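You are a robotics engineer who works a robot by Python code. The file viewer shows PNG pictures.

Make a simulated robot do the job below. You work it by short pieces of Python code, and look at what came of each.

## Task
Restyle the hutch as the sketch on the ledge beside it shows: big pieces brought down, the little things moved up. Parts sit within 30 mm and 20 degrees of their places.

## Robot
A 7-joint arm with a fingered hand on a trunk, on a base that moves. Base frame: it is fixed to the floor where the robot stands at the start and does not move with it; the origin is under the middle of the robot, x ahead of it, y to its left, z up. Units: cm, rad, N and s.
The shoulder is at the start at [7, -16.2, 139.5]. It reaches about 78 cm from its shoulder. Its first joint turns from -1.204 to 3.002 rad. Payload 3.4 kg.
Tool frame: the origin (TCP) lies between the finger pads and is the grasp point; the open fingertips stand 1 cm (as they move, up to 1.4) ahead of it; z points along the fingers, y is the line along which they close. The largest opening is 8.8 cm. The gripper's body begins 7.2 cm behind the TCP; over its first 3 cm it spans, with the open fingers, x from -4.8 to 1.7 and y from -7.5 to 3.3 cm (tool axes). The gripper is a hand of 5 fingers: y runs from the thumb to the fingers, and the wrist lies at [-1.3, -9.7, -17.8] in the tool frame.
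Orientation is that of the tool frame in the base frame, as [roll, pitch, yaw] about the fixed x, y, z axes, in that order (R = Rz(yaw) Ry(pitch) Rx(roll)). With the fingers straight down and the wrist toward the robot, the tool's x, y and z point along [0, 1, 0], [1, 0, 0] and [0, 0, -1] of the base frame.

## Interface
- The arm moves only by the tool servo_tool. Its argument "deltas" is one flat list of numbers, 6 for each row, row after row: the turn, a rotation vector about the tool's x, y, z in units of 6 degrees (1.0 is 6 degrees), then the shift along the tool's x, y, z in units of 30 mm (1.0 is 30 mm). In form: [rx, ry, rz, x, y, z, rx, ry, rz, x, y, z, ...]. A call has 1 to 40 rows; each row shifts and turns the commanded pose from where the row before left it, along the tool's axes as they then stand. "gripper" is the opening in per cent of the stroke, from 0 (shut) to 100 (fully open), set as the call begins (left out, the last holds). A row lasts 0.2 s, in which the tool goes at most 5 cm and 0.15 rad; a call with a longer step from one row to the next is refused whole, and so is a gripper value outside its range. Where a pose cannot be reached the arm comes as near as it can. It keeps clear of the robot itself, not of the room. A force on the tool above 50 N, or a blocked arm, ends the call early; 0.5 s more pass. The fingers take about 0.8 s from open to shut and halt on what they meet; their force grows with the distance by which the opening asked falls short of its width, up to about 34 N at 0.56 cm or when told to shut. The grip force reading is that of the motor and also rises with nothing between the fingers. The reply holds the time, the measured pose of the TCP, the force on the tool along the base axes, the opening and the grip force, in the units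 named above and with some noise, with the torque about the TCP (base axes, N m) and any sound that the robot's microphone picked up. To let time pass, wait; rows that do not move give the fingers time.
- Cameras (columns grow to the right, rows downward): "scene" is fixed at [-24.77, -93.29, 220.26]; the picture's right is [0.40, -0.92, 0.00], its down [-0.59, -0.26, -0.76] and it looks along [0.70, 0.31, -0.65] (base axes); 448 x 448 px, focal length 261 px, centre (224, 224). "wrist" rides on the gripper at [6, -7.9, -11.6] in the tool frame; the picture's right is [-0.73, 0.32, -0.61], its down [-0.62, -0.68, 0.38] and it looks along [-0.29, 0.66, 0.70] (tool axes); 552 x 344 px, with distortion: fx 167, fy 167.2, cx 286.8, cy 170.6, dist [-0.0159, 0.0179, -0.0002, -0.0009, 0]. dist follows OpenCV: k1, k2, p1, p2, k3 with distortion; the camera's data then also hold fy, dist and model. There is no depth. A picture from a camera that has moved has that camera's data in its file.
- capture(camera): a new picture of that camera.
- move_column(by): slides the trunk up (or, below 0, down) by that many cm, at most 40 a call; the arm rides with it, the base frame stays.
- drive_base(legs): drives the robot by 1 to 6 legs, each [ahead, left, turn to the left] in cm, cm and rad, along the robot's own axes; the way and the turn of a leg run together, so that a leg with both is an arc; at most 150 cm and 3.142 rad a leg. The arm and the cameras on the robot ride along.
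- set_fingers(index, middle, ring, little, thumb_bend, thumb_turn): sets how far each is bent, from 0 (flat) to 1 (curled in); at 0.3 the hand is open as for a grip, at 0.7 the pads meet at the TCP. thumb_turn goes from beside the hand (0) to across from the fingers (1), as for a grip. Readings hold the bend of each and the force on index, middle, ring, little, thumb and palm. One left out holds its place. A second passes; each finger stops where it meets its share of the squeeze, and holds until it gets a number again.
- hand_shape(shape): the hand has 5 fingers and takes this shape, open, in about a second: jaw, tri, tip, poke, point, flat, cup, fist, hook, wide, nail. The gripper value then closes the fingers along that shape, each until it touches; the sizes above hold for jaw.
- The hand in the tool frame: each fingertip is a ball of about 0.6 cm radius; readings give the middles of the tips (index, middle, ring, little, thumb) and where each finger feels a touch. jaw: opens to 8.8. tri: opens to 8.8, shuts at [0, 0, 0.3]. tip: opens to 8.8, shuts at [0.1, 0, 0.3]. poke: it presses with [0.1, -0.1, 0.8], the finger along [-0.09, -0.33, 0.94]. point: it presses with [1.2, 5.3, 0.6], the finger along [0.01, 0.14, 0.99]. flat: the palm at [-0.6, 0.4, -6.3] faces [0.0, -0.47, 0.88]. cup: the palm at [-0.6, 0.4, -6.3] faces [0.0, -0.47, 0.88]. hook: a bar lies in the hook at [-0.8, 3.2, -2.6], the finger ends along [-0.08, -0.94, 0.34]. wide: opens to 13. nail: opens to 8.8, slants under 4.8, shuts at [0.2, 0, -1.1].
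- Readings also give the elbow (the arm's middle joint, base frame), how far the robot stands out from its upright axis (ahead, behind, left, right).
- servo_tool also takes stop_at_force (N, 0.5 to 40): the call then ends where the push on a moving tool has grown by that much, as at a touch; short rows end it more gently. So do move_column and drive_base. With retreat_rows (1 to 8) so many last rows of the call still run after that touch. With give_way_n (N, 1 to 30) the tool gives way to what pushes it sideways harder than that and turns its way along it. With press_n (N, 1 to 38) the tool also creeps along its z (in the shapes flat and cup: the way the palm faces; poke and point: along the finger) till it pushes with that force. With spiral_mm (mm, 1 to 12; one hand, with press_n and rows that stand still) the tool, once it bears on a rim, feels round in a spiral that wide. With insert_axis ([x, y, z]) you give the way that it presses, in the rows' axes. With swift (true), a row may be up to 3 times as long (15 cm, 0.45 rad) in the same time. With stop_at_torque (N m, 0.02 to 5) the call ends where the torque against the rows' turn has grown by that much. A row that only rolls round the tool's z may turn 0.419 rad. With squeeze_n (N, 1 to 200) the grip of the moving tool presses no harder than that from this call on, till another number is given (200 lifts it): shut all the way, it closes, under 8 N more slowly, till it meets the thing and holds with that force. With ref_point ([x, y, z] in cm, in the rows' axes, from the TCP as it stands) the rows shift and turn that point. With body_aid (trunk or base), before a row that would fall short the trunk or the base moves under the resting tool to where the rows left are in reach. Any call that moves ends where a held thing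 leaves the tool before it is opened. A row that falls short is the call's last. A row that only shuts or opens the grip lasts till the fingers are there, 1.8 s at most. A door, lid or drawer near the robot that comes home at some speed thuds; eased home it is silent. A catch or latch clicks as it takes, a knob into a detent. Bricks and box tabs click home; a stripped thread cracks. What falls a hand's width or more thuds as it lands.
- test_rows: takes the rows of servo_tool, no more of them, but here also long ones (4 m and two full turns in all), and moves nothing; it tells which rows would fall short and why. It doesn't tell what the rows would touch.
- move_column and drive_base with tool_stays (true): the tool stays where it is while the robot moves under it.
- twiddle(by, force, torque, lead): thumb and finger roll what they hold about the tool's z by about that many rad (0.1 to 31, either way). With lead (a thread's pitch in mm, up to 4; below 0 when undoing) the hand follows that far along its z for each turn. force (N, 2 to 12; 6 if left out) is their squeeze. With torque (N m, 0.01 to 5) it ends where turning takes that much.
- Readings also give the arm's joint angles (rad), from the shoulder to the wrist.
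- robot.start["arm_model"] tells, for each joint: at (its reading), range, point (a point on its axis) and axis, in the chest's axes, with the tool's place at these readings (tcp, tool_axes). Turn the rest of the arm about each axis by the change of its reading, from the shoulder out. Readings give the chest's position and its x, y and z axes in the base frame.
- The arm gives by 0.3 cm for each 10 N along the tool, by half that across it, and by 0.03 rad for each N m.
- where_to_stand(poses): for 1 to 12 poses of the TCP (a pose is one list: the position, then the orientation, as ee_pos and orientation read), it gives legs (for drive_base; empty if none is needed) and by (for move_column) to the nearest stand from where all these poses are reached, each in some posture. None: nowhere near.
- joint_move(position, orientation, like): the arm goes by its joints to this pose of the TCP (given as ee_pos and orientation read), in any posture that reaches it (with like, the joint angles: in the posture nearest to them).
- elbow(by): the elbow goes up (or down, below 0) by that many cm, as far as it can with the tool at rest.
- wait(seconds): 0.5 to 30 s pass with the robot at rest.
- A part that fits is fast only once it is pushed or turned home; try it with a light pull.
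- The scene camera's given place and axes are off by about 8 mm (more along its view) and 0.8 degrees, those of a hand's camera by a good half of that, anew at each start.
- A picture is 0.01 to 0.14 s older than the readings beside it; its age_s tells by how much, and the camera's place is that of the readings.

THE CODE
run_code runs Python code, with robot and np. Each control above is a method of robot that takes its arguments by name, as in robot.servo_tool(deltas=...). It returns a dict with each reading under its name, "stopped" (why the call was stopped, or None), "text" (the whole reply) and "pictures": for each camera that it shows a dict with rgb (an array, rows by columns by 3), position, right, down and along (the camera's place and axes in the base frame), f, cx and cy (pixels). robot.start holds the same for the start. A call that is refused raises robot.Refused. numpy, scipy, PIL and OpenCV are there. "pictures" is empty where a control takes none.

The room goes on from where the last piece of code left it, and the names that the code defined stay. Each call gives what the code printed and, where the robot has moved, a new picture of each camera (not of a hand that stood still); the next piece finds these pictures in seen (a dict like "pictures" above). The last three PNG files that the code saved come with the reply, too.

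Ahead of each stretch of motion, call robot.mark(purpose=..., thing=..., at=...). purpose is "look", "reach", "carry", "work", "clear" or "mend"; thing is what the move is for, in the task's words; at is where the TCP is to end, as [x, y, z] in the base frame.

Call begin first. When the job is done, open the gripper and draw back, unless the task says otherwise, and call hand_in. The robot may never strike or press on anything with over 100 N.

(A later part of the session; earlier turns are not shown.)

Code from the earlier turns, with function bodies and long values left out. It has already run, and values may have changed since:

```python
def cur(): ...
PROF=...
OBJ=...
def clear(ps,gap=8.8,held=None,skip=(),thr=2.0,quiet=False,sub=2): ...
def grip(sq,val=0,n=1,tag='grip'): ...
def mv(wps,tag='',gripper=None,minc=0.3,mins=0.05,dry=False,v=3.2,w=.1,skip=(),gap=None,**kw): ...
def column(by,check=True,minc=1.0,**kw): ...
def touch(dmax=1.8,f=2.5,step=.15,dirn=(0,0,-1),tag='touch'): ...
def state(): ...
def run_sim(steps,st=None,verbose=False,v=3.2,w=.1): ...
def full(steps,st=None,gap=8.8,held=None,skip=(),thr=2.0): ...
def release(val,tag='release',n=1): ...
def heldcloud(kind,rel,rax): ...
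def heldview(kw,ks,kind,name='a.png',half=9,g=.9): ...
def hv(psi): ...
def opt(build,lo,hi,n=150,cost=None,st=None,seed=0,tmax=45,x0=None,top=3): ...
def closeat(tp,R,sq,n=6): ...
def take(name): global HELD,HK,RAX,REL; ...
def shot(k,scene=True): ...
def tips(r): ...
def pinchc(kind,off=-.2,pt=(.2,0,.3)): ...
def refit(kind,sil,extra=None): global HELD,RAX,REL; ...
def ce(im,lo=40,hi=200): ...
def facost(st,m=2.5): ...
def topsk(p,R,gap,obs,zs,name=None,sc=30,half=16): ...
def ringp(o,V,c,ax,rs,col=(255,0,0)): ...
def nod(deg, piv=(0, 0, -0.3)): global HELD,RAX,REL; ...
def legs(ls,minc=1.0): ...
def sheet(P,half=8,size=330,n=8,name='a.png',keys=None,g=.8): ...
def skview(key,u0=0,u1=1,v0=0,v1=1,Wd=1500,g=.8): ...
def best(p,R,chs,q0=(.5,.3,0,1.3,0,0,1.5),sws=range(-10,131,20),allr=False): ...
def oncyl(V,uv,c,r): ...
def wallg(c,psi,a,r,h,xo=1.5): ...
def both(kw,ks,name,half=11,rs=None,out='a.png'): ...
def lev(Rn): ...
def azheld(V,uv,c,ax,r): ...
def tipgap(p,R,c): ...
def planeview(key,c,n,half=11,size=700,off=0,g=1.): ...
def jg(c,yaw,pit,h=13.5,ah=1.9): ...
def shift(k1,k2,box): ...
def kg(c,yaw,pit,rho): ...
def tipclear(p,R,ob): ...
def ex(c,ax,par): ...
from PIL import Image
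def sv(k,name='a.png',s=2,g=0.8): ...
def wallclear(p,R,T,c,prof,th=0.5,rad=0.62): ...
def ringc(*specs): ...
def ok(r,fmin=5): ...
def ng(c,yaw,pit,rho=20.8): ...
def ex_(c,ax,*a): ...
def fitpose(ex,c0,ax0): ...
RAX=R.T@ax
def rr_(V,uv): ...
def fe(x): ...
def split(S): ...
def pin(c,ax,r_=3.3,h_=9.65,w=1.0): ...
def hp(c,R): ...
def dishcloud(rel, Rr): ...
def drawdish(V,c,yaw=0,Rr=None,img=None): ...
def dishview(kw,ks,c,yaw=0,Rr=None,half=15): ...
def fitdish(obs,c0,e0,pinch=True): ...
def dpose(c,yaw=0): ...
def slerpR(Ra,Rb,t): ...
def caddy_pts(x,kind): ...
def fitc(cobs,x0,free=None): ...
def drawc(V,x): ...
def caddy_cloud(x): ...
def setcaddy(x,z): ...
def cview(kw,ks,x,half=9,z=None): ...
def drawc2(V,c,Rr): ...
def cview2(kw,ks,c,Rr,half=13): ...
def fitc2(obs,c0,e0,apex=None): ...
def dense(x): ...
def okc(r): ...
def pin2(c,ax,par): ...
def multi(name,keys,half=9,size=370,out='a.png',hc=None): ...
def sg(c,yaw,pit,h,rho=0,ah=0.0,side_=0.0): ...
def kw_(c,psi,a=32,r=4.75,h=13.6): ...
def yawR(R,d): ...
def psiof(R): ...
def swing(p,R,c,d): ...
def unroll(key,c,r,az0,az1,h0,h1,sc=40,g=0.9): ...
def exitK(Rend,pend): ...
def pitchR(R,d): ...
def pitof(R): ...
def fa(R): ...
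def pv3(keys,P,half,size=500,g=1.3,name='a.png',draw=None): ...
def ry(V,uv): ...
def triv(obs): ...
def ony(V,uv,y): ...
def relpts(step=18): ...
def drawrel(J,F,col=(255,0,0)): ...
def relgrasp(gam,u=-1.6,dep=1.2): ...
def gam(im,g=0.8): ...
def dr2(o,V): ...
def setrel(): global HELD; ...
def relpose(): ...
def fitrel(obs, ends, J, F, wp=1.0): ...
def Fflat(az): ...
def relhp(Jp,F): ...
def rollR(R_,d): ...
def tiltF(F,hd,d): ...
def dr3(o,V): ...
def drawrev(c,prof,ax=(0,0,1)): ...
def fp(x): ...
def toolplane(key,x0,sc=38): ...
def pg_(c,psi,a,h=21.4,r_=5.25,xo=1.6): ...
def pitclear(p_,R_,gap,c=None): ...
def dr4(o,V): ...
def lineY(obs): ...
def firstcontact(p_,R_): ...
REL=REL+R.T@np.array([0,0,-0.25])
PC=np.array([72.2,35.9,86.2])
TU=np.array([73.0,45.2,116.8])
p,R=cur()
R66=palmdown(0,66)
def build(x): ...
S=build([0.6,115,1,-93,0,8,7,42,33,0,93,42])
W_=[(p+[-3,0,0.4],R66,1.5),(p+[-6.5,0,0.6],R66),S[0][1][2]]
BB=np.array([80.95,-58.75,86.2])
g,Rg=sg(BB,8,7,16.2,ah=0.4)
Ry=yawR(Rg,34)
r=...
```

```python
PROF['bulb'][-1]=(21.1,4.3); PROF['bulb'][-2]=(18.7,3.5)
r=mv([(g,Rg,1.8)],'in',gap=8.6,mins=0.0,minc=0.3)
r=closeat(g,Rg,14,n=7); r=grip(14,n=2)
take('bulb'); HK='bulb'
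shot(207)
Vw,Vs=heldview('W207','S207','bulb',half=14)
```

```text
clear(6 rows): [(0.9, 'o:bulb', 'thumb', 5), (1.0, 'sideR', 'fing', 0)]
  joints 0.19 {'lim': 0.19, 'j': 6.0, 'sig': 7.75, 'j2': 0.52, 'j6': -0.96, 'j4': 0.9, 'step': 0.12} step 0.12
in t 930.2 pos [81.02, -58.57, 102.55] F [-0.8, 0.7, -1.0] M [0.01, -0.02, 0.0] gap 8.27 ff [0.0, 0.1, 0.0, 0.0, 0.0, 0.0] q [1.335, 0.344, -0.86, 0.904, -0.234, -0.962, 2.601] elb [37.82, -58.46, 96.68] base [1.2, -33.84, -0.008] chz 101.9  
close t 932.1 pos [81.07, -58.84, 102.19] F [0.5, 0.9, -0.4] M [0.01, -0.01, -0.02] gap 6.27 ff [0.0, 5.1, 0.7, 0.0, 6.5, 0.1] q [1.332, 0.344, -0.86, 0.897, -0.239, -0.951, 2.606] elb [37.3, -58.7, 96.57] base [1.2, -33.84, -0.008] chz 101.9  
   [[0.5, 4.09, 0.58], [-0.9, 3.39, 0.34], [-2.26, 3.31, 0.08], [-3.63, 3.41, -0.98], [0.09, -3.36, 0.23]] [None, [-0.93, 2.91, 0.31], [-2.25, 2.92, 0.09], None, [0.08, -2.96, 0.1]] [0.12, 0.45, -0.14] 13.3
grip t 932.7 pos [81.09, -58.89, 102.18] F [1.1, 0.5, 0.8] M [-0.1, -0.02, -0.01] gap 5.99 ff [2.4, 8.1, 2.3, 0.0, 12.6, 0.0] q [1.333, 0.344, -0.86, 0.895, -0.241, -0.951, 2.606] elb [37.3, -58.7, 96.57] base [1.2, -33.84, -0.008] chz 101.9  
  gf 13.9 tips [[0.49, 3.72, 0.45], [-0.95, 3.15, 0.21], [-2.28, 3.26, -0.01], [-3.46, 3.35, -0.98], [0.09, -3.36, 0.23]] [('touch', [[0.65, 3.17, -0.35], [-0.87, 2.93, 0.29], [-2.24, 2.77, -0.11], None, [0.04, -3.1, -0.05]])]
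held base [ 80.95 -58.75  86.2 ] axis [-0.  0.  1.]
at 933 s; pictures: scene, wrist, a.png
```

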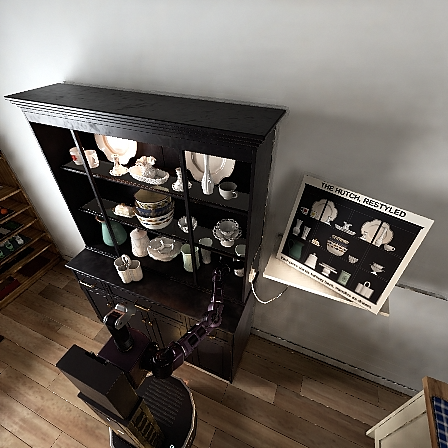

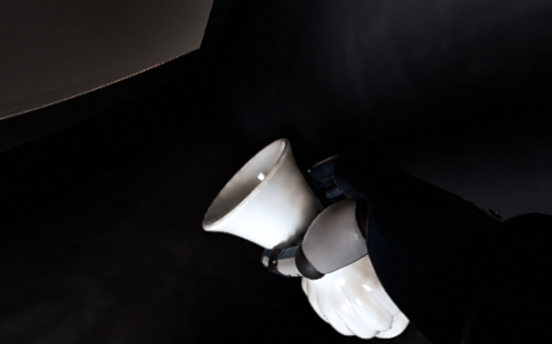

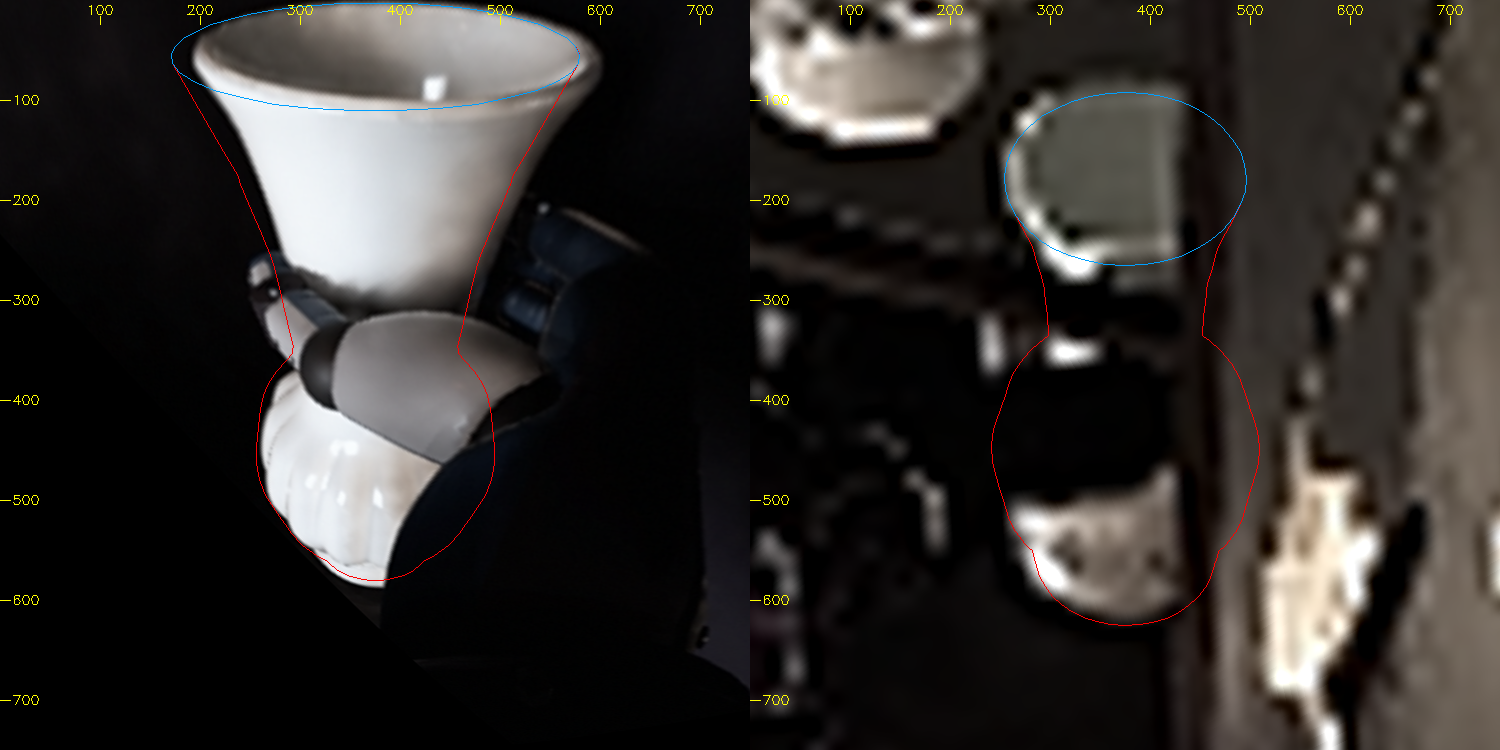

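```python
robot.mark(purpose='carry',thing='bulb vase',at=[float(v) for v in sg(TU,42,7,16.2,ah=0.4)[0]])
p,R=cur()
r=mv([(p+[0,0.1,1.0],R,0.6),(p+[-2.5,1.5,2.0],R,1.2)],'lift',gap=6,mins=0.0,minc=-0.3); tips(r); ok(r,4)
shot(208)
Vw,Vs=heldview('W208','S208','bulb',half=14)
```

```text
clear(7 rows): [(-0.1, 'floor', 'HELD', 0), (1.3, 'midrail', 'cam', 6)]
  joints 0.26 {'lim': 0.3, 'j': 6.0, 'sig': 7.66, 'j2': 0.41, 'j6': -0.95, 'j4': 0.9, 'step': 0.07} step 0.07
lift t 935.4 pos [78.88, -57.38, 104.11] F [-0.4, 0.1, -4.4] M [-0.01, -0.02, 0.0] gap 5.89 ff [1.7, 8.5, 2.5, 0.0, 11.7, 0.1] q [1.307, 0.396, -0.862, 1.11, -0.199, -1.11, 2.567] elb [36.78, -59.91, 96.03] base [1.2, -33.84, -0.008] chz 102.22  
   [[0.37, 3.56, 0.47], [-0.96, 3.17, 0.46], [-2.42, 3.23, 0.0], [-3.46, 3.35, -0.98], [-0.09, -3.4, 0.24]] [[0.59, 3.18, -0.45], [-0.91, 2.91, 0.31], [-2.3, 2.84, -0.12], None, [-0.03, -3.17, -0.01]] mean None gf 14.4
held base [ 78.71 -57.19  88.13] axis [ 0. -0.  1.]
at 935 s; pictures: scene, wrist, a.png
```

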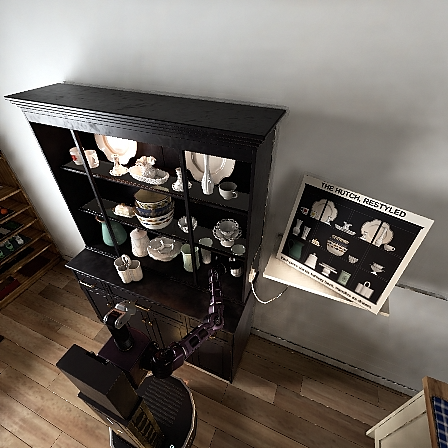

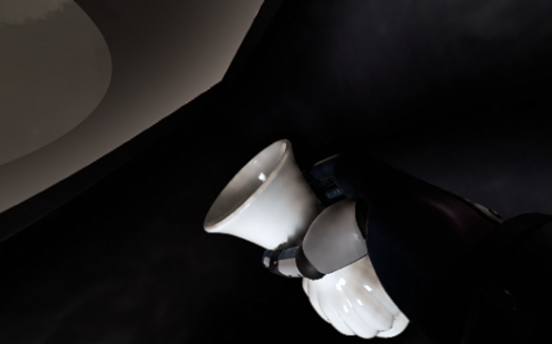

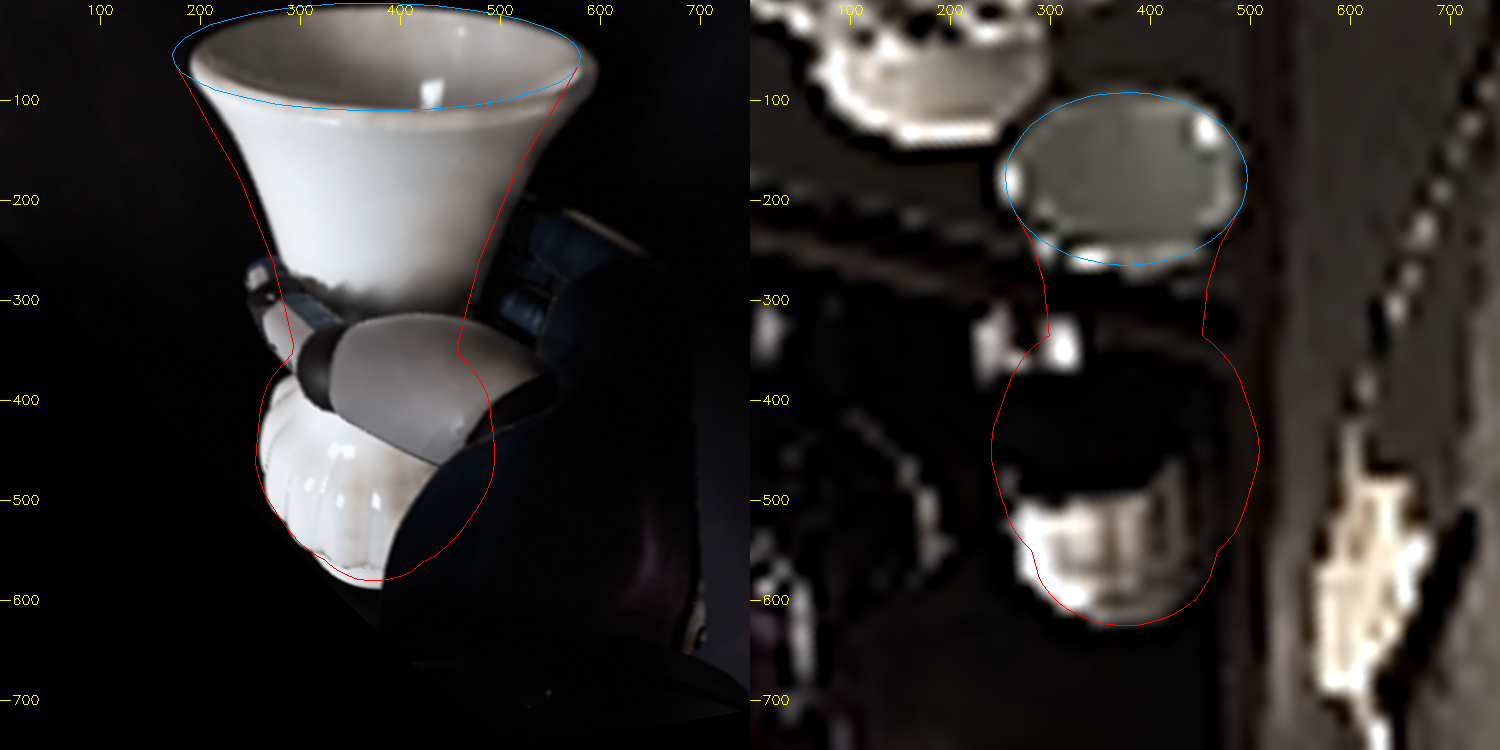

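```python
REL=REL+R.T@np.array([-0.15,-0.25,-0.1]); HELD=heldcloud('bulb',REL,RAX)
p,R=cur(); Rl=lev(R); R42=yawR(Rl,42-psiof(Rl))
W1=[(p+[-12,3.5,-0.2],slerpR(R,R42,0.5)),(np.array([58,-53,104.]),slerpR(R,R42,0.9)),(np.array([51.5,-53,106.]),R42)]
W2=[hp(TU+[-13,-2,1.9],R42),hp(TU+[-5,-0.5,1.6],R42),hp(TU+[0,0,1.0],R42)]
full([('arm',W1),('base',(0,0,30)),('base',(-1,93,0)),('arm',W2)],gap=6,held=HELD)
r=mv(W1,'out',gap=6,mins=0.0); ok(r,4)
r=column(30); ok(r,4)
r=legs([(-1,93)]); ok(r,4); tips(r)
shot(209)
Vw,Vs=heldview('W209','S209','bulb',half=14)
```

```text
arm {'lim': 0.06, 'j': 4.0, 'sig': 8.35, 'j2': 1.23, 'j6': -1.11, 'j4': 1.11, 'step': 0.2} err 0 step 0.2 end [ 0.91  1.23 -0.59  2.45  0.43 -1.14  2.6 ] sw 70
 arm {'lim': 0.06, 'j': 4.0, 'sig': 8.35, 'j2': 1.23, 'j6': -0.8, 'j4': 1.47, 'step': 0.15} err 0 step 0.15 end [ 1.2   0.59 -0.84  1.47  0.28 -0.8   2.28] sw 56
score 0.06 {'lim': 0.06, 'j': 4.0, 'sig': 8.35, 'j2': 1.23, 'j6': -0.8, 'j4': 1.11, 'step': 0.2}
clear(11 rows): [(1.4, 'floor', 'HELD', 4), (1.4, 'midrail', 'cam', 0)]
clear(12 rows): []
clear(33 rows): []
clear(10 rows): [(1.0, 'mid', 'HELD', 9), (1.3, 'midrail', 'HELD', 7)]
forearm: []
clear(11 rows): [(1.4, 'floor', 'HELD', 4), (1.4, 'midrail', 'cam', 0)]
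  joints 0.06 {'lim': 0.06, 'j': 4.0, 'sig': 8.35, 'j2': 1.23, 'j6': -1.11, 'j4': 1.11, 'step': 0.2} step 0.2
out t 938.6 pos [51.27, -52.76, 106.13] F [-0.5, 0.2, -5.1] M [0.01, -0.04, 0.02] gap 5.87 ff [2.0, 8.3, 2.0, 0.0, 11.3, 0.0] q [0.934, 1.201, -0.599, 2.456, 0.443, -1.169, 2.585] elb [19.54, -78.36, 96.56] base [1.2, -33.84, -0.008] chz 102.3  
clear(17 rows): []
column t 942.6 pos [51.29, -52.87, 136.01] F [0.5, -0.3, -4.6] M [-0.04, 0.05, -0.04] gap 5.87 ff [1.8, 8.5, 2.7, 0.1, 12.1, 0.0] q [0.949, 1.203, -0.614, 2.456, 0.443, -1.169, 2.59] elb [19.85, -78.31, 126.76] base [1.2, -33.84, -0.008] chz 132.17  
clear(48 rows): []
drive t 947.6 pos [49.34, 40.68, 136.04] F [0.0, -0.1, -4.7] M [0.0, -0.04, 0.03] gap 5.87 ff [1.8, 8.4, 2.5, 0.0, 11.7, 0.0] q [0.951, 1.206, -0.613, 2.454, 0.449, -1.166, 2.588] elb [18.51, 14.26, 126.62] base [-1.36, 57.72, 0.03] chz 132.04  
   [[0.43, 3.67, 0.5], [-0.96, 3.17, 0.46], [-2.4, 3.2, 0.12], [-3.6, 3.19, -0.92], [0.01, -3.3, 0.29]] [[0.62, 3.32, -0.49], [-0.86, 2.89, 0.28], [-2.44, 2.78, 0.0], None, [-0.02, -2.97, 0.04]] mean None gf 13.6
held base [ 49.11  40.5  119.96] axis [ 0.   -0.01  1.  ]
at 948 s; pictures: scene, wrist, a.png
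```

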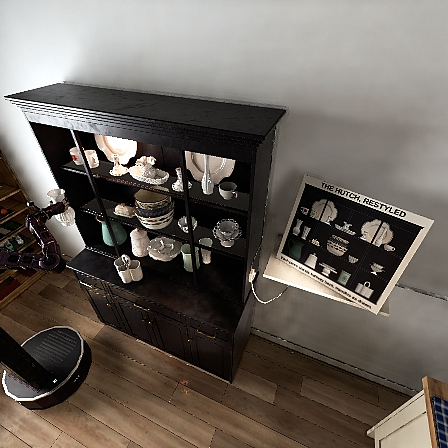

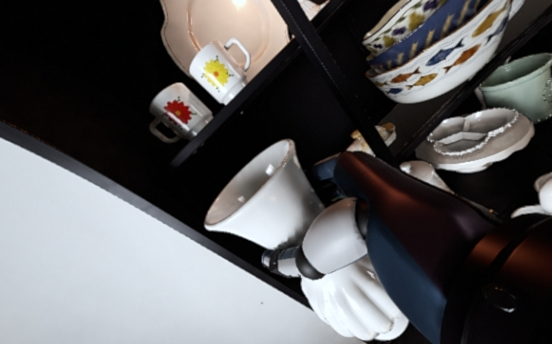

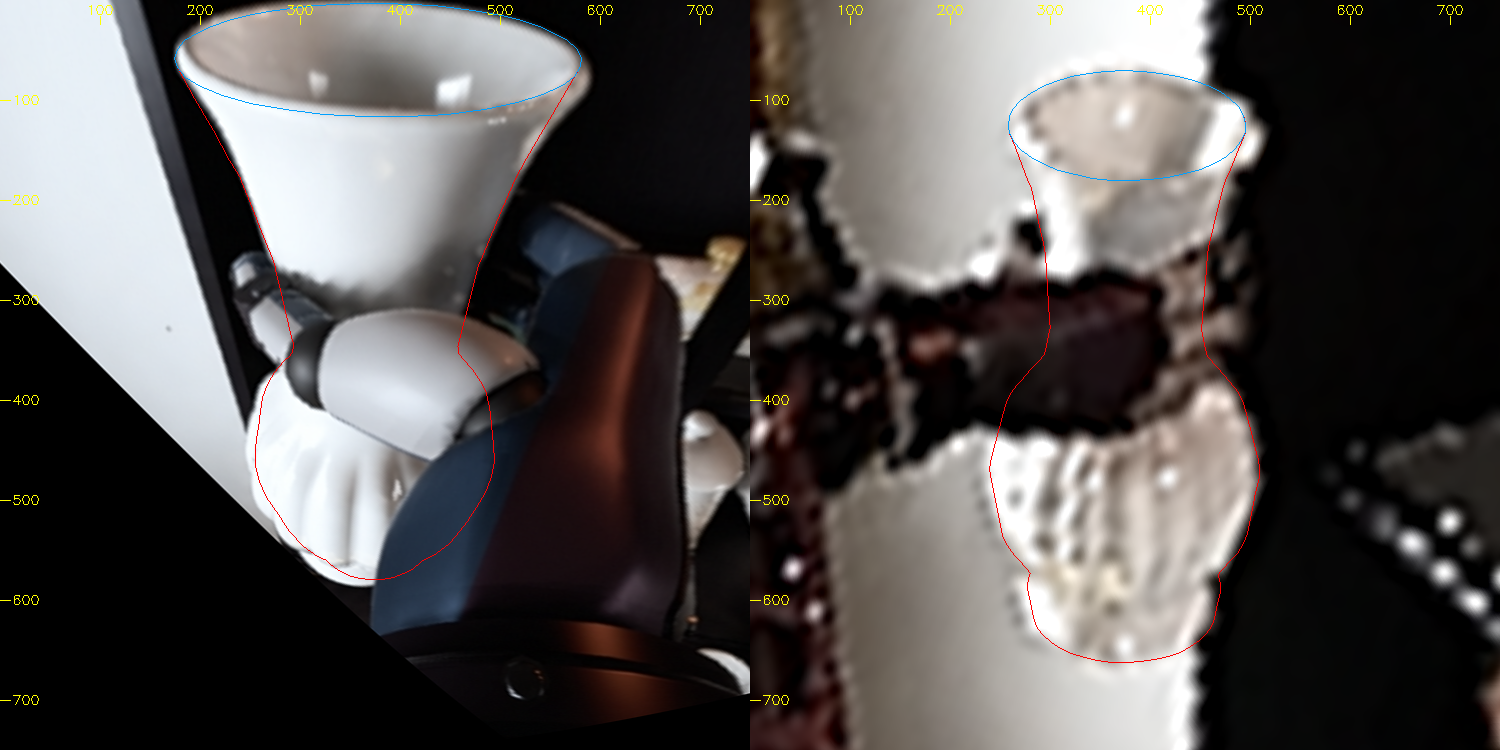

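```python
p,R=cur()
sil=[(Vw,[(215,125),(262,215),(248,440),(275,530),(350,585),(540,140),(490,250)],1.0),(Vs,[(240,460),(270,600),(510,480),(465,600),(375,662)],0.3)]
out=refit('bulb',sil,ringc((Vw,[(177,55),(260,8),(480,10),(590,75),(500,118),(300,112)],4.3,21.1,1.0),(Vs,[(262,120),(375,70),(505,130)],4.3,21.1,0.3)))
Rl=lev(R); R42=yawR(Rl,42-psiof(Rl))
W2=[hp(TU+[-13,-2,2.2],R42),hp(TU+[-5,-0.5,1.7],R42),hp(TU+[0,0,0.9],R42)+(1.8,)]
r=mv(W2,'in',gap=6,mins=0.0); ok(r,4)
r=touch(1.6,f=3.0)
p,R=cur(); c=p+R@REL; print(c,R@RAX)
shot(210)
Vw,Vs=heldview('W210','S210','bulb',half=14)
```

```text
fit c [ 48.76  40.89 119.99] axis [ 0.02 -0.03  1.  ] tilt 2.1 par [] rms 0.09
clear(11 rows): [(0.9, 'mid', 'HELD', 9.5), (1.3, 'midrail', 'HELD', 7.5)]
  joints 0.06 {'lim': 0.06, 'j': 4.0, 'sig': 8.6, 'j2': 1.21, 'j6': -0.74, 'j4': 1.35, 'step': 0.14} step 0.14
in t 950.8 pos [73.13, 45.78, 133.8] F [-0.7, 0.9, -3.6] M [0.04, -0.05, 0.01] gap 5.97 ff [3.5, 7.9, 2.7, 0.1, 13.0, 0.0] q [1.225, 0.565, -0.852, 1.405, 0.255, -0.768, 2.258] elb [32.49, 28.55, 124.72] base [-1.36, 57.72, 0.03] chz 131.94  
touch t 952.8 pos [73.18, 45.68, 133.25] F [0.5, -1.1, -2.5] M [-0.05, -0.06, 0.01] gap 5.97 ff [3.5, 8.0, 2.3, 0.0, 12.7, 0.0] q [1.206, 0.565, -0.845, 1.407, 0.239, -0.759, 2.264] elb [32.74, 28.08, 124.0] base [-1.37, 57.72, 0.03] chz 131.94 STOP stopped in row 8: the force on the tool changed by as much as was asked; the commanded pose now lies on the row's line, as far along as the tool got
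[ 72.86  45.38 117.19] [-0. -0.  1.]
held base [ 72.86  45.38 117.19] axis [-0. -0.  1.]
at 953 s; pictures: scene, wrist, a.png
```

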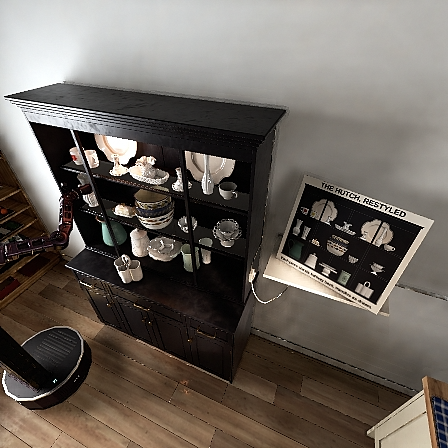

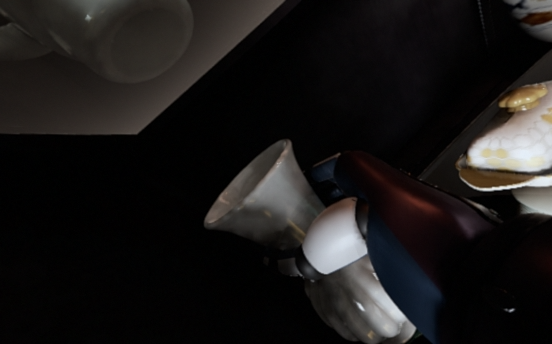

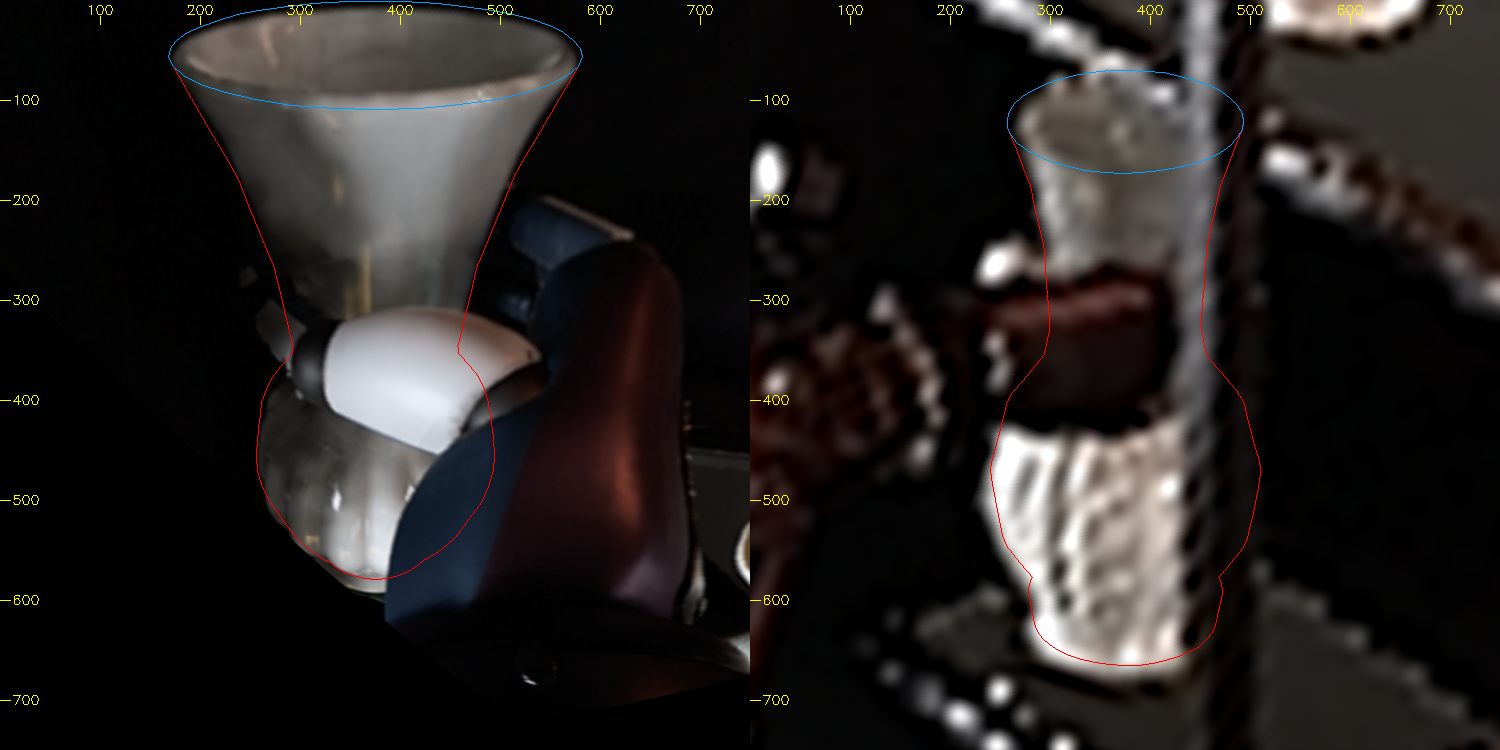

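```python
r=touch(0.5,f=3.5,step=0.1)
p,R=cur(); c=p+R@REL; print(c,R@RAX)
robot.mark(purpose='clear',thing='bulb vase',at=[52,36,132])
r=release(76); r=release(100)
HELD=None; UB=np.array([72.75,45.25,116.8]); OBJ['bulb']=('bulb',UB[0],UB[1],116.8)
shot(211)
Vw,Vs=both('W211','S211','bulb',half=14)
Image.open('a.png').save('b.png')
FV=np.array([81.4,-33.8,86.2])
multi('flared',['W205','W145','W146'],half=11,size=480)
```

```text
touch t 954.1 pos [73.17, 45.74, 133.17] F [0.0, -0.4, -0.7] M [-0.05, -0.08, 0.0] gap 6.0 ff [5.0, 7.6, 1.7, 0.0, 13.3, 0.1] q [1.208, 0.562, -0.843, 1.398, 0.239, -0.754, 2.258] elb [32.86, 28.4, 124.08] base [-1.36, 57.72, 0.03] chz 132.0 STOP stopped in row 4: the force on the tool changed by as much as was asked; the commanded pose now lies on the row's line, as far along as the tool got
[ 72.87  45.46 117.11] [-0. -0.  1.]
release t 955.2 pos [73.15, 45.73, 133.18] F [-0.2, 0.1, 0.2] M [0.01, -0.03, 0.02] gap 6.57 ff [0.8, 0.0, 0.0, 0.0, 0.8, 0.0] q [1.208, 0.562, -0.843, 1.398, 0.241, -0.754, 2.258] elb [32.86, 28.4, 124.08] base [-1.37, 57.72, 0.03] chz 132.0  
release t 956.2 pos [73.18, 45.77, 133.17] F [0.6, -0.5, 1.0] M [0.0, 0.01, -0.01] gap 8.7 ff [0.0, 0.1, 0.0, 0.0, 0.1, 0.0] q [1.208, 0.562, -0.843, 1.396, 0.243, -0.754, 2.258] elb [32.61, 28.22, 124.2] base [-1.36, 57.72, 0.03] chz 132.0
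at 956 s; pictures: scene, wrist, b.png, a.png
```

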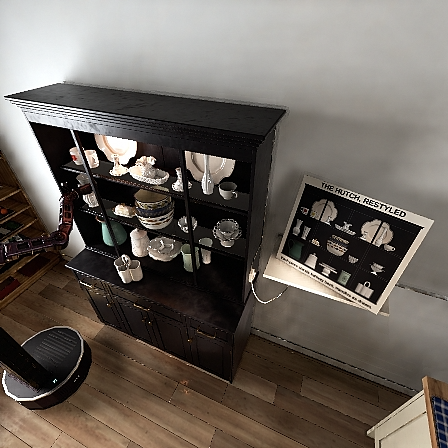

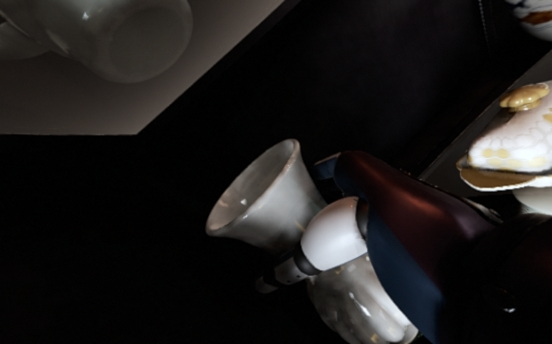

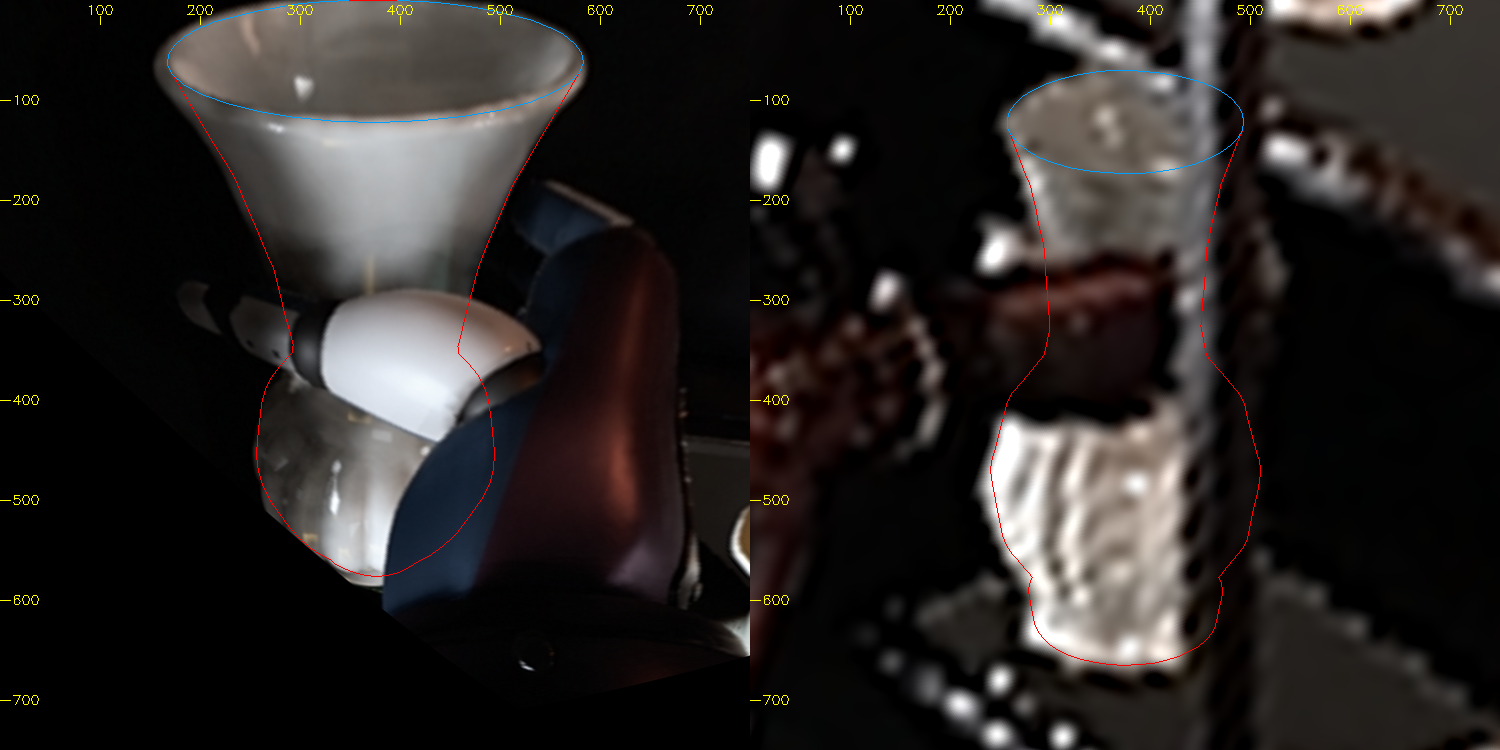

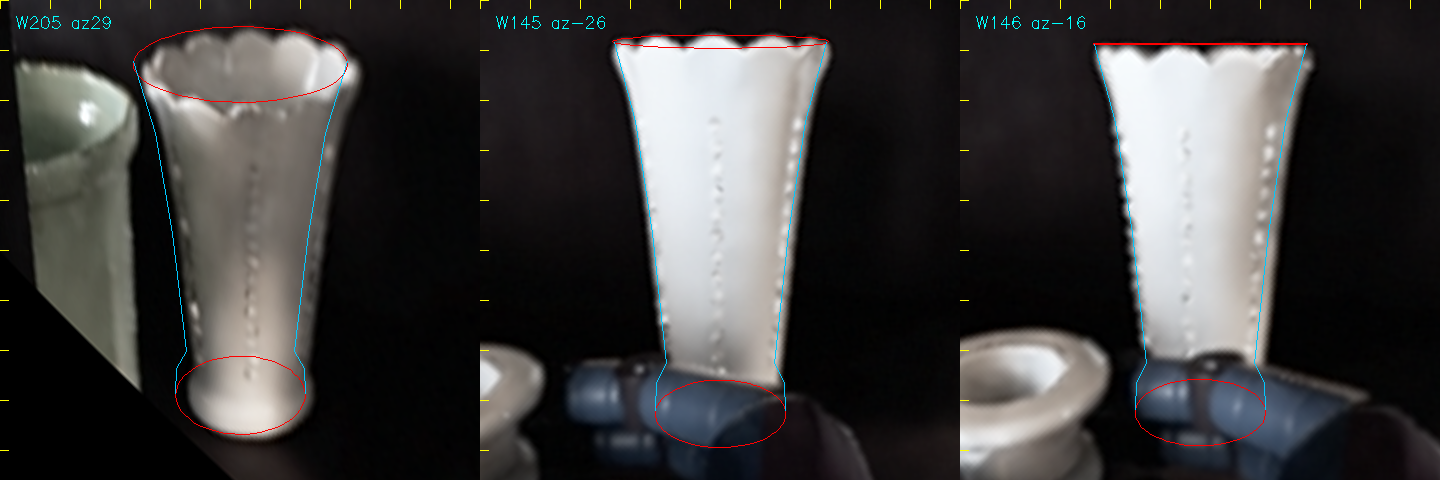

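```python
FV=np.array([81.7,-34.0,86.2]); OBJ['flared']=('flared',FV[0],FV[1],86.2); TF=np.array([73.1,33.4,116.8])
for yaw in (50,55,60,65,70):
    g,Rg=sg(FV,yaw,7,8.8,ah=0.4); print(yaw,end=' '); clear([(g-6*hv(yaw),Rg),(g,Rg)],gap=8.0,thr=2.5,sub=6)
for yaw in (5,15,25):
    g,Rg=sg(TF,yaw,7,8.8,ah=0.4); print(yaw,end=' '); clear([(g-8*hv(yaw),Rg),(g,Rg)],gap=8.0,thr=2.5,sub=6)
p,R=cur()
def build(x):
    ey,ez,dx,dy,dz,yaw,y2,dz2,dx2,dy2,yaw2=x
    g,Rg=sg(FV,yaw,7,8.8,ah=0.4); t,Rt=sg(TF,yaw2,7,8.8,ah=0.4); Ry=yawR(Rg,y2-yaw)
    S=[('arm',[(p-6*hv(42),R),(np.array([52,ey,ez]),R)]),('base',(dx,dy,0)),('base',(0,0,dz)),
       ('arm',[(np.array([66,-49,96.]),slerpR(Ry,Rg,0.6)),(g-7*hv(yaw),Rg),(g,Rg),(g+[0,-0.5,1.5],Rg),(g-9*hv(yaw)+[0,0,2],Rg),(np.array([66,-49,97.5]),slerpR(Ry,Rg,0.6)),(np.array([52+dx,-52,100]),Ry)]),
       ('base',(0,0,dz2)),('base',(dx2,dy2,0)),('arm',[(t+[-12,0,2],slerpR(Ry,Rt,0.6)),(t+[0,0,1],Rt),(t,Rt)])]
    return S
res=opt(build,[30,125,0,-102,-40,55,35,24,-5,80,5],[42,136,6,-82,-26,66,55,36,2,112,25],n=800,tmax=70,cost=lambda x,s:0.003*abs(x[2])+0.003*abs(x[8])+0.002*abs(x[5]-x[10]-60))
```

```text
50 clear(2 rows): [(-0.2, 'postR', 'wrist', 1), (0.8, 'o:crock', 'thumb', 1), (0.8, 'o:flared', 'thumb', 1), (2.1, 'back', 'fing', 1)]
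55 clear(2 rows): [(0.8, 'o:crock', 'thumb', 1), (0.8, 'o:flared', 'thumb', 1), (1.5, 'postR', 'wrist', 1), (1.9, 'back', 'fing', 1)]
60 clear(2 rows): [(0.8, 'o:crock', 'thumb', 1), (0.8, 'o:flared', 'thumb', 1), (1.7, 'back', 'fing', 1)]
65 clear(2 rows): [(0.8, 'o:flared', 'thumb', 1), (0.9, 'o:crock', 'thumb', 1), (1.5, 'back', 'fing', 1)]
70 clear(2 rows): [(0.8, 'o:flared', 'thumb', 1), (1.1, 'o:crock', 'thumb', 1), (1.4, 'back', 'fing', 1)]
5 clear(2 rows): [(1.6, 'butter', 'fing', 0.5), (2.0, 'o:bulb', 'thumb', 1)]
15 clear(2 rows): [(1.3, 'postL', 'fing', 0), (1.4, 'butter', 'fing', 0.5), (2.1, 'o:bulb', 'thumb', 1)]
25 clear(2 rows): [(-0.3, 'postL', 'fing', 0), (1.4, 'butter', 'fing', 0.5), (2.4, 'o:bulb', 'thumb', 1)]
0.152 [ 36.1 136.    6.  -86.2 -26.9  55.   46.4  26.1   0.1  96.1   7. ] 0.19 {'lim': 0.2, 'j': 7.0, 'sig': 5.83, 'j2': 1.35, 'j6': -0.29, 'j4': 1.05, 'step': 0.14} [ 0.9   0.78 -0.66  1.58 -0.17 -1.1   2.6 ]
0.151 [ 37.5 136.    6.  -86.6 -31.7  55.   49.1  29.1   0.5  95.8   7.1] 0.19 {'lim': 0.21, 'j': 4.0, 'sig': 5.72, 'j2': 1.39, 'j6': -0.39, 'j4': 1.1, 'step': 0.14} [ 0.96  0.8  -0.71  1.61 -0.13 -1.15  2.61]
0.151 [ 34.8 135.9   4.8 -84.4 -26.   55.9  47.4  24.    0.7  93.3   5.4] 0.19 {'lim': 0.19, 'j': 7.0, 'sig': 4.39, 'j2': 1.38, 'j6': -0.16, 'j4': 0.93, 'step': 0.14} [ 0.94  0.72 -0.65  1.56 -0.2  -1.15  2.57]
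492 tries
at 956 s; pictures: none, as the robot has not moved
```

```python
x=[36,134,2,-88,-29,58,50,27,0,97,7]
S=build(x); S[3][1][-1]=(np.array([52,-52,100.]),S[3][1][-1][1])
sc,_=run_sim(S,state(),True)
full(S[:3]+[('arm',S[3][1][:3])],gap=8.2,thr=2.0)
```

```text
arm {'lim': 0.22, 'j': 4.0, 'sig': 8.65, 'j2': 1.26, 'j6': -0.75, 'j4': 1.4, 'step': 0.13} err 0 step 0.13 end [ 0.84  1.26 -0.61  2.3   0.38 -0.93  2.56] sw 72
 arm {'lim': 0.22, 'j': 4.0, 'sig': 1.33, 'j2': 1.39, 'j6': 0.07, 'j4': 0.54, 'step': 0.26} err 0 step 0.26 end [ 0.51  1.39 -0.5   2.3   0.23 -0.62  2.72] sw 82
 arm {'lim': 0.22, 'j': 4.0, 'sig': 5.58, 'j2': 1.39, 'j6': -0.62, 'j4': 1.36, 'step': 0.16} err 0 step 0.16 end [ 1.01  0.65 -0.67  1.36 -0.2  -1.02  2.55] sw 51
 arm {'lim': 0.22, 'j': 4.0, 'sig': 8.65, 'j2': 1.26, 'j6': -0.75, 'j4': 1.4, 'step': 0.13} err 0 step 0.13 end [ 0.84  1.26 -0.61  2.3   0.38 -0.93  2.56] sw 72
 arm {'lim': 0.22, 'j': 4.0, 'sig': 0.86, 'j2': 1.26, 'j6': 0.16, 'j4': 0.38, 'step': 0.3} err 0 step 0.3 end [ 1.51  0.12 -1.94  0.38  0.98  0.16  2.41] sw 111
score -0.16 {'lim': 0.22, 'j': 4.0, 'sig': 0.86, 'j2': 1.26, 'j6': 0.16, 'j4': 0.38, 'step': 0.3}
clear(10 rows): [(0.8, 'o:bulb', 'fing', 0)]
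clear(31 rows): []
clear(11 rows): []
clear(14 rows): [(0.7, 'o:crock', 'thumb', 13), (0.8, 'o:flared', 'thumb', 13), (1.7, 'back', 'fing', 13)]
forearm: [(2.3, 'postR')]
at 956 s; pictures: none, as the robot has not moved
```

```python
x=[36,135,6,-86.5,-29,57,48,27,0,97,7]
S=build(x)
full(S[:3]+[('arm',S[3][1][:3])],gap=8.2,thr=2.0)
r=mv([(p-6*hv(42),R,2.0),S[0][1][1]],'exit bulb',gap=8.7,mins=0.0)
shot(212)
g,Rg=sg(FV,57,7,8.8,ah=0.4)
robot.mark(purpose='reach',thing='flared vase',at=[float(v) for v in g])
r=legs([(0,-76),(6,-10.5)])
r=column(-29)
shot(213)
multi('bulb',['W212','S213'],half=13,size=480,out='b.png')
multi('flared',['W213','S213'],half=11,size=480)
```

```text
arm {'lim': 0.22, 'j': 4.0, 'sig': 8.8, 'j2': 1.26, 'j6': -0.75, 'j4': 1.4, 'step': 0.13} err 0 step 0.13 end [ 0.88  1.26 -0.62  2.29  0.42 -0.94  2.54] sw 71
 arm {'lim': 0.22, 'j': 4.0, 'sig': 4.85, 'j2': 1.26, 'j6': -0.26, 'j4': 0.99, 'step': 0.14} err 0 step 0.14 end [ 1.22  0.38 -1.07  0.99  0.46 -0.26  2.14] sw 63
score 0.19 {'lim': 0.22, 'j': 4.0, 'sig': 4.85, 'j2': 1.26, 'j6': -0.26, 'j4': 0.99, 'step': 0.14}
clear(10 rows): [(0.8, 'o:bulb', 'fing', 0)]
clear(30 rows): [(-0.7, 'postR', 'fing', 23.5)]
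clear(11 rows): []
clear(13 rows): [(0.7, 'o:crock', 'thumb', 12), (0.8, 'o:flared', 'thumb', 12), (1.7, 'back', 'fing', 12)]
forearm: [(1.9, 'postR')]
clear(11 rows): [(1.0, 'o:bulb', 'thumb', 0)]
  joints 0.2 {'lim': 0.22, 'j': 4.0, 'sig': 8.8, 'j2': 1.26, 'j6': -0.75, 'j4': 1.39, 'step': 0.13} step 0.13
exit bulb t 959.5 pos [52.0, 36.01, 134.99] F [0.7, -0.8, -0.2] M [-0.03, -0.02, 0.0] gap 8.74 ff [0.0, 0.1, 0.0, 0.0, 0.1, 0.1] q [0.862, 1.311, -0.599, 2.306, 0.417, -0.939, 2.569] elb [15.68, 13.16, 127.4] base [-1.37, 57.72, 0.03] chz 131.92  
clear(47 rows): []
drive t 965.6 pos [56.16, -49.7, 135.1] F [-0.2, 0.1, -0.4] M [0.02, 0.0, -0.02] gap 8.74 ff [0.0, 0.0, 0.0, 0.0, 0.0, 0.1] q [0.864, 1.309, -0.599, 2.306, 0.417, -0.941, 2.569] elb [19.22, -71.91, 127.48] base [3.01, -26.47, 0.007] chz 131.84  
clear(16 rows): []
column t 969.5 pos [56.31, -49.75, 106.23] F [-0.8, -0.1, 0.4] M [-0.01, 0.01, -0.01] gap 8.74 ff [0.0, 0.0, 0.0, 0.1, 0.0, 0.1] q [0.871, 1.314, -0.602, 2.304, 0.422, -0.937, 2.569] elb [19.44, -71.87, 98.37] base [3.01, -26.48, 0.007] chz 102.72
at 970 s; pictures: scene, wrist, b.png, a.png
```

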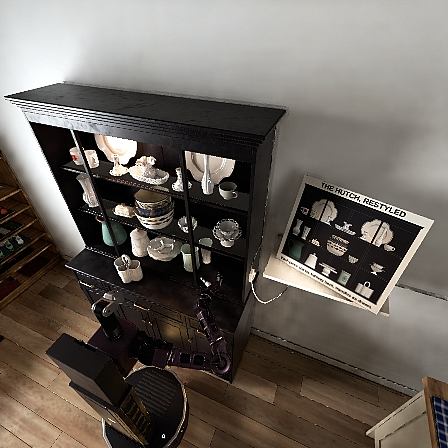

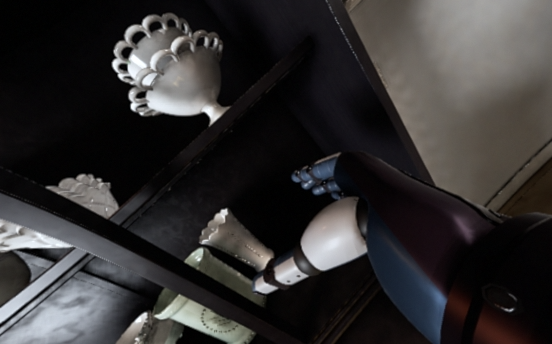

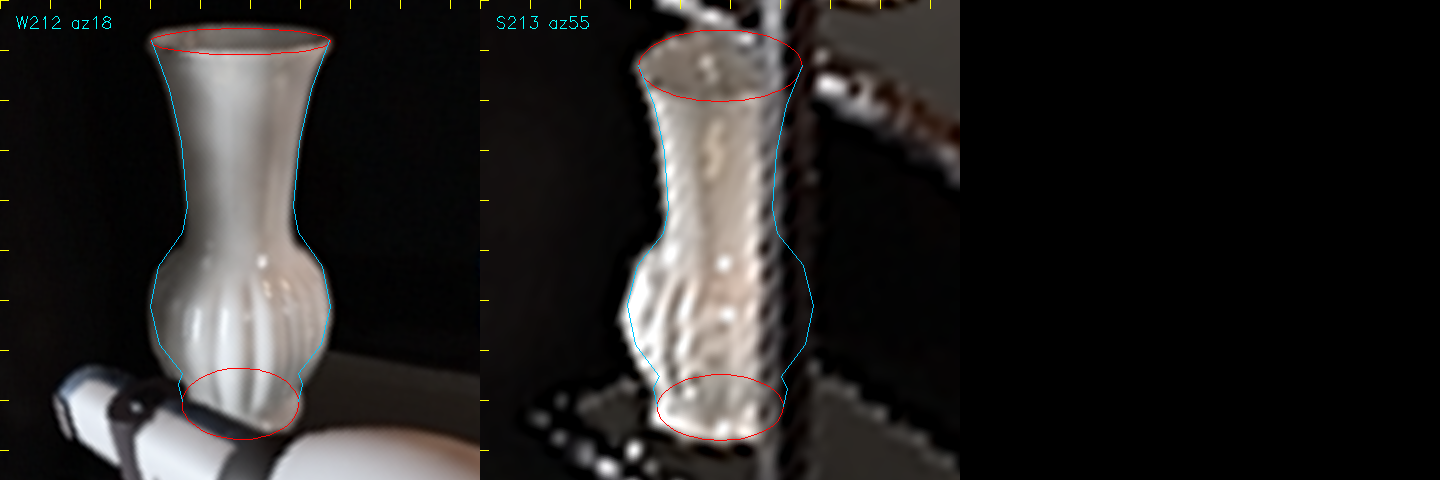

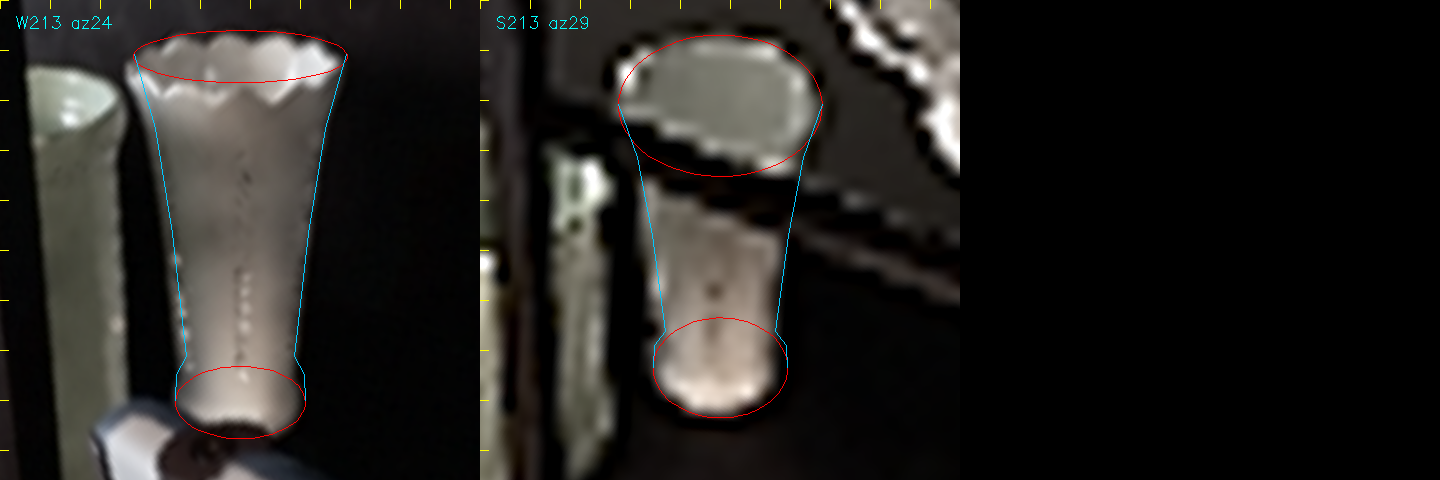

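```python
FV=np.array([81.55,-33.85,86.2]); OBJ['flared']=('flared',FV[0],FV[1],86.2)
g,Rg=sg(FV,57,7,8.8,ah=0.4); p,R=cur()
W_=[(np.array([66,-49,97.]),slerpR(R,Rg,0.6)),(g-10*hv(52),Rg),(g-5.5*hv(57),Rg)]
full([('arm',W_+[(g,Rg)])],gap=8.3,thr=2.5)
r=mv(W_,'pre flared',gripper=94,gap=8.3,mins=0.0)
shot(214)
multi('flared',['W214'],half=11,size=600,out='b.png')
multi('crock',['W214','S214'],half=11,size=500)
```

```text
arm {'lim': 0.21, 'j': 4.0, 'sig': 3.46, 'j2': 1.31, 'j6': -0.17, 'j4': 0.89, 'step': 0.14} err 0 step 0.14 end [ 1.3   0.39 -1.19  0.89  0.63 -0.17  2.07] sw 70
score 0.1 {'lim': 0.21, 'j': 4.0, 'sig': 3.46, 'j2': 1.31, 'j6': -0.17, 'j4': 0.89, 'step': 0.14}
clear(13 rows): [(0.5, 'o:crock', 'thumb', 12), (0.8, 'o:flared', 'thumb', 12), (1.8, 'back', 'fing', 12), (2.0, 'postR', 'wrist', 12)]
forearm: [(1.8, 'postR')]
clear(12 rows): []
  joints 0.2 {'lim': 0.21, 'j': 4.0, 'sig': 4.46, 'j2': 1.31, 'j6': -0.23, 'j4': 1.13, 'step': 0.13} step 0.13
pre flared t 972.3 pos [78.52, -38.4, 95.03] F [0.8, 0.4, 0.3] M [0.02, 0.01, 0.02] gap 8.41 ff [0.1, 0.0, 0.0, 0.0, 0.0, 0.1] q [1.213, 0.592, -1.11, 1.147, 0.62, -0.232, 2.07] elb [36.17, -57.31, 94.42] base [3.01, -26.48, 0.007] chz 102.81
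at 972 s; pictures: scene, wrist, b.png, a.png
```

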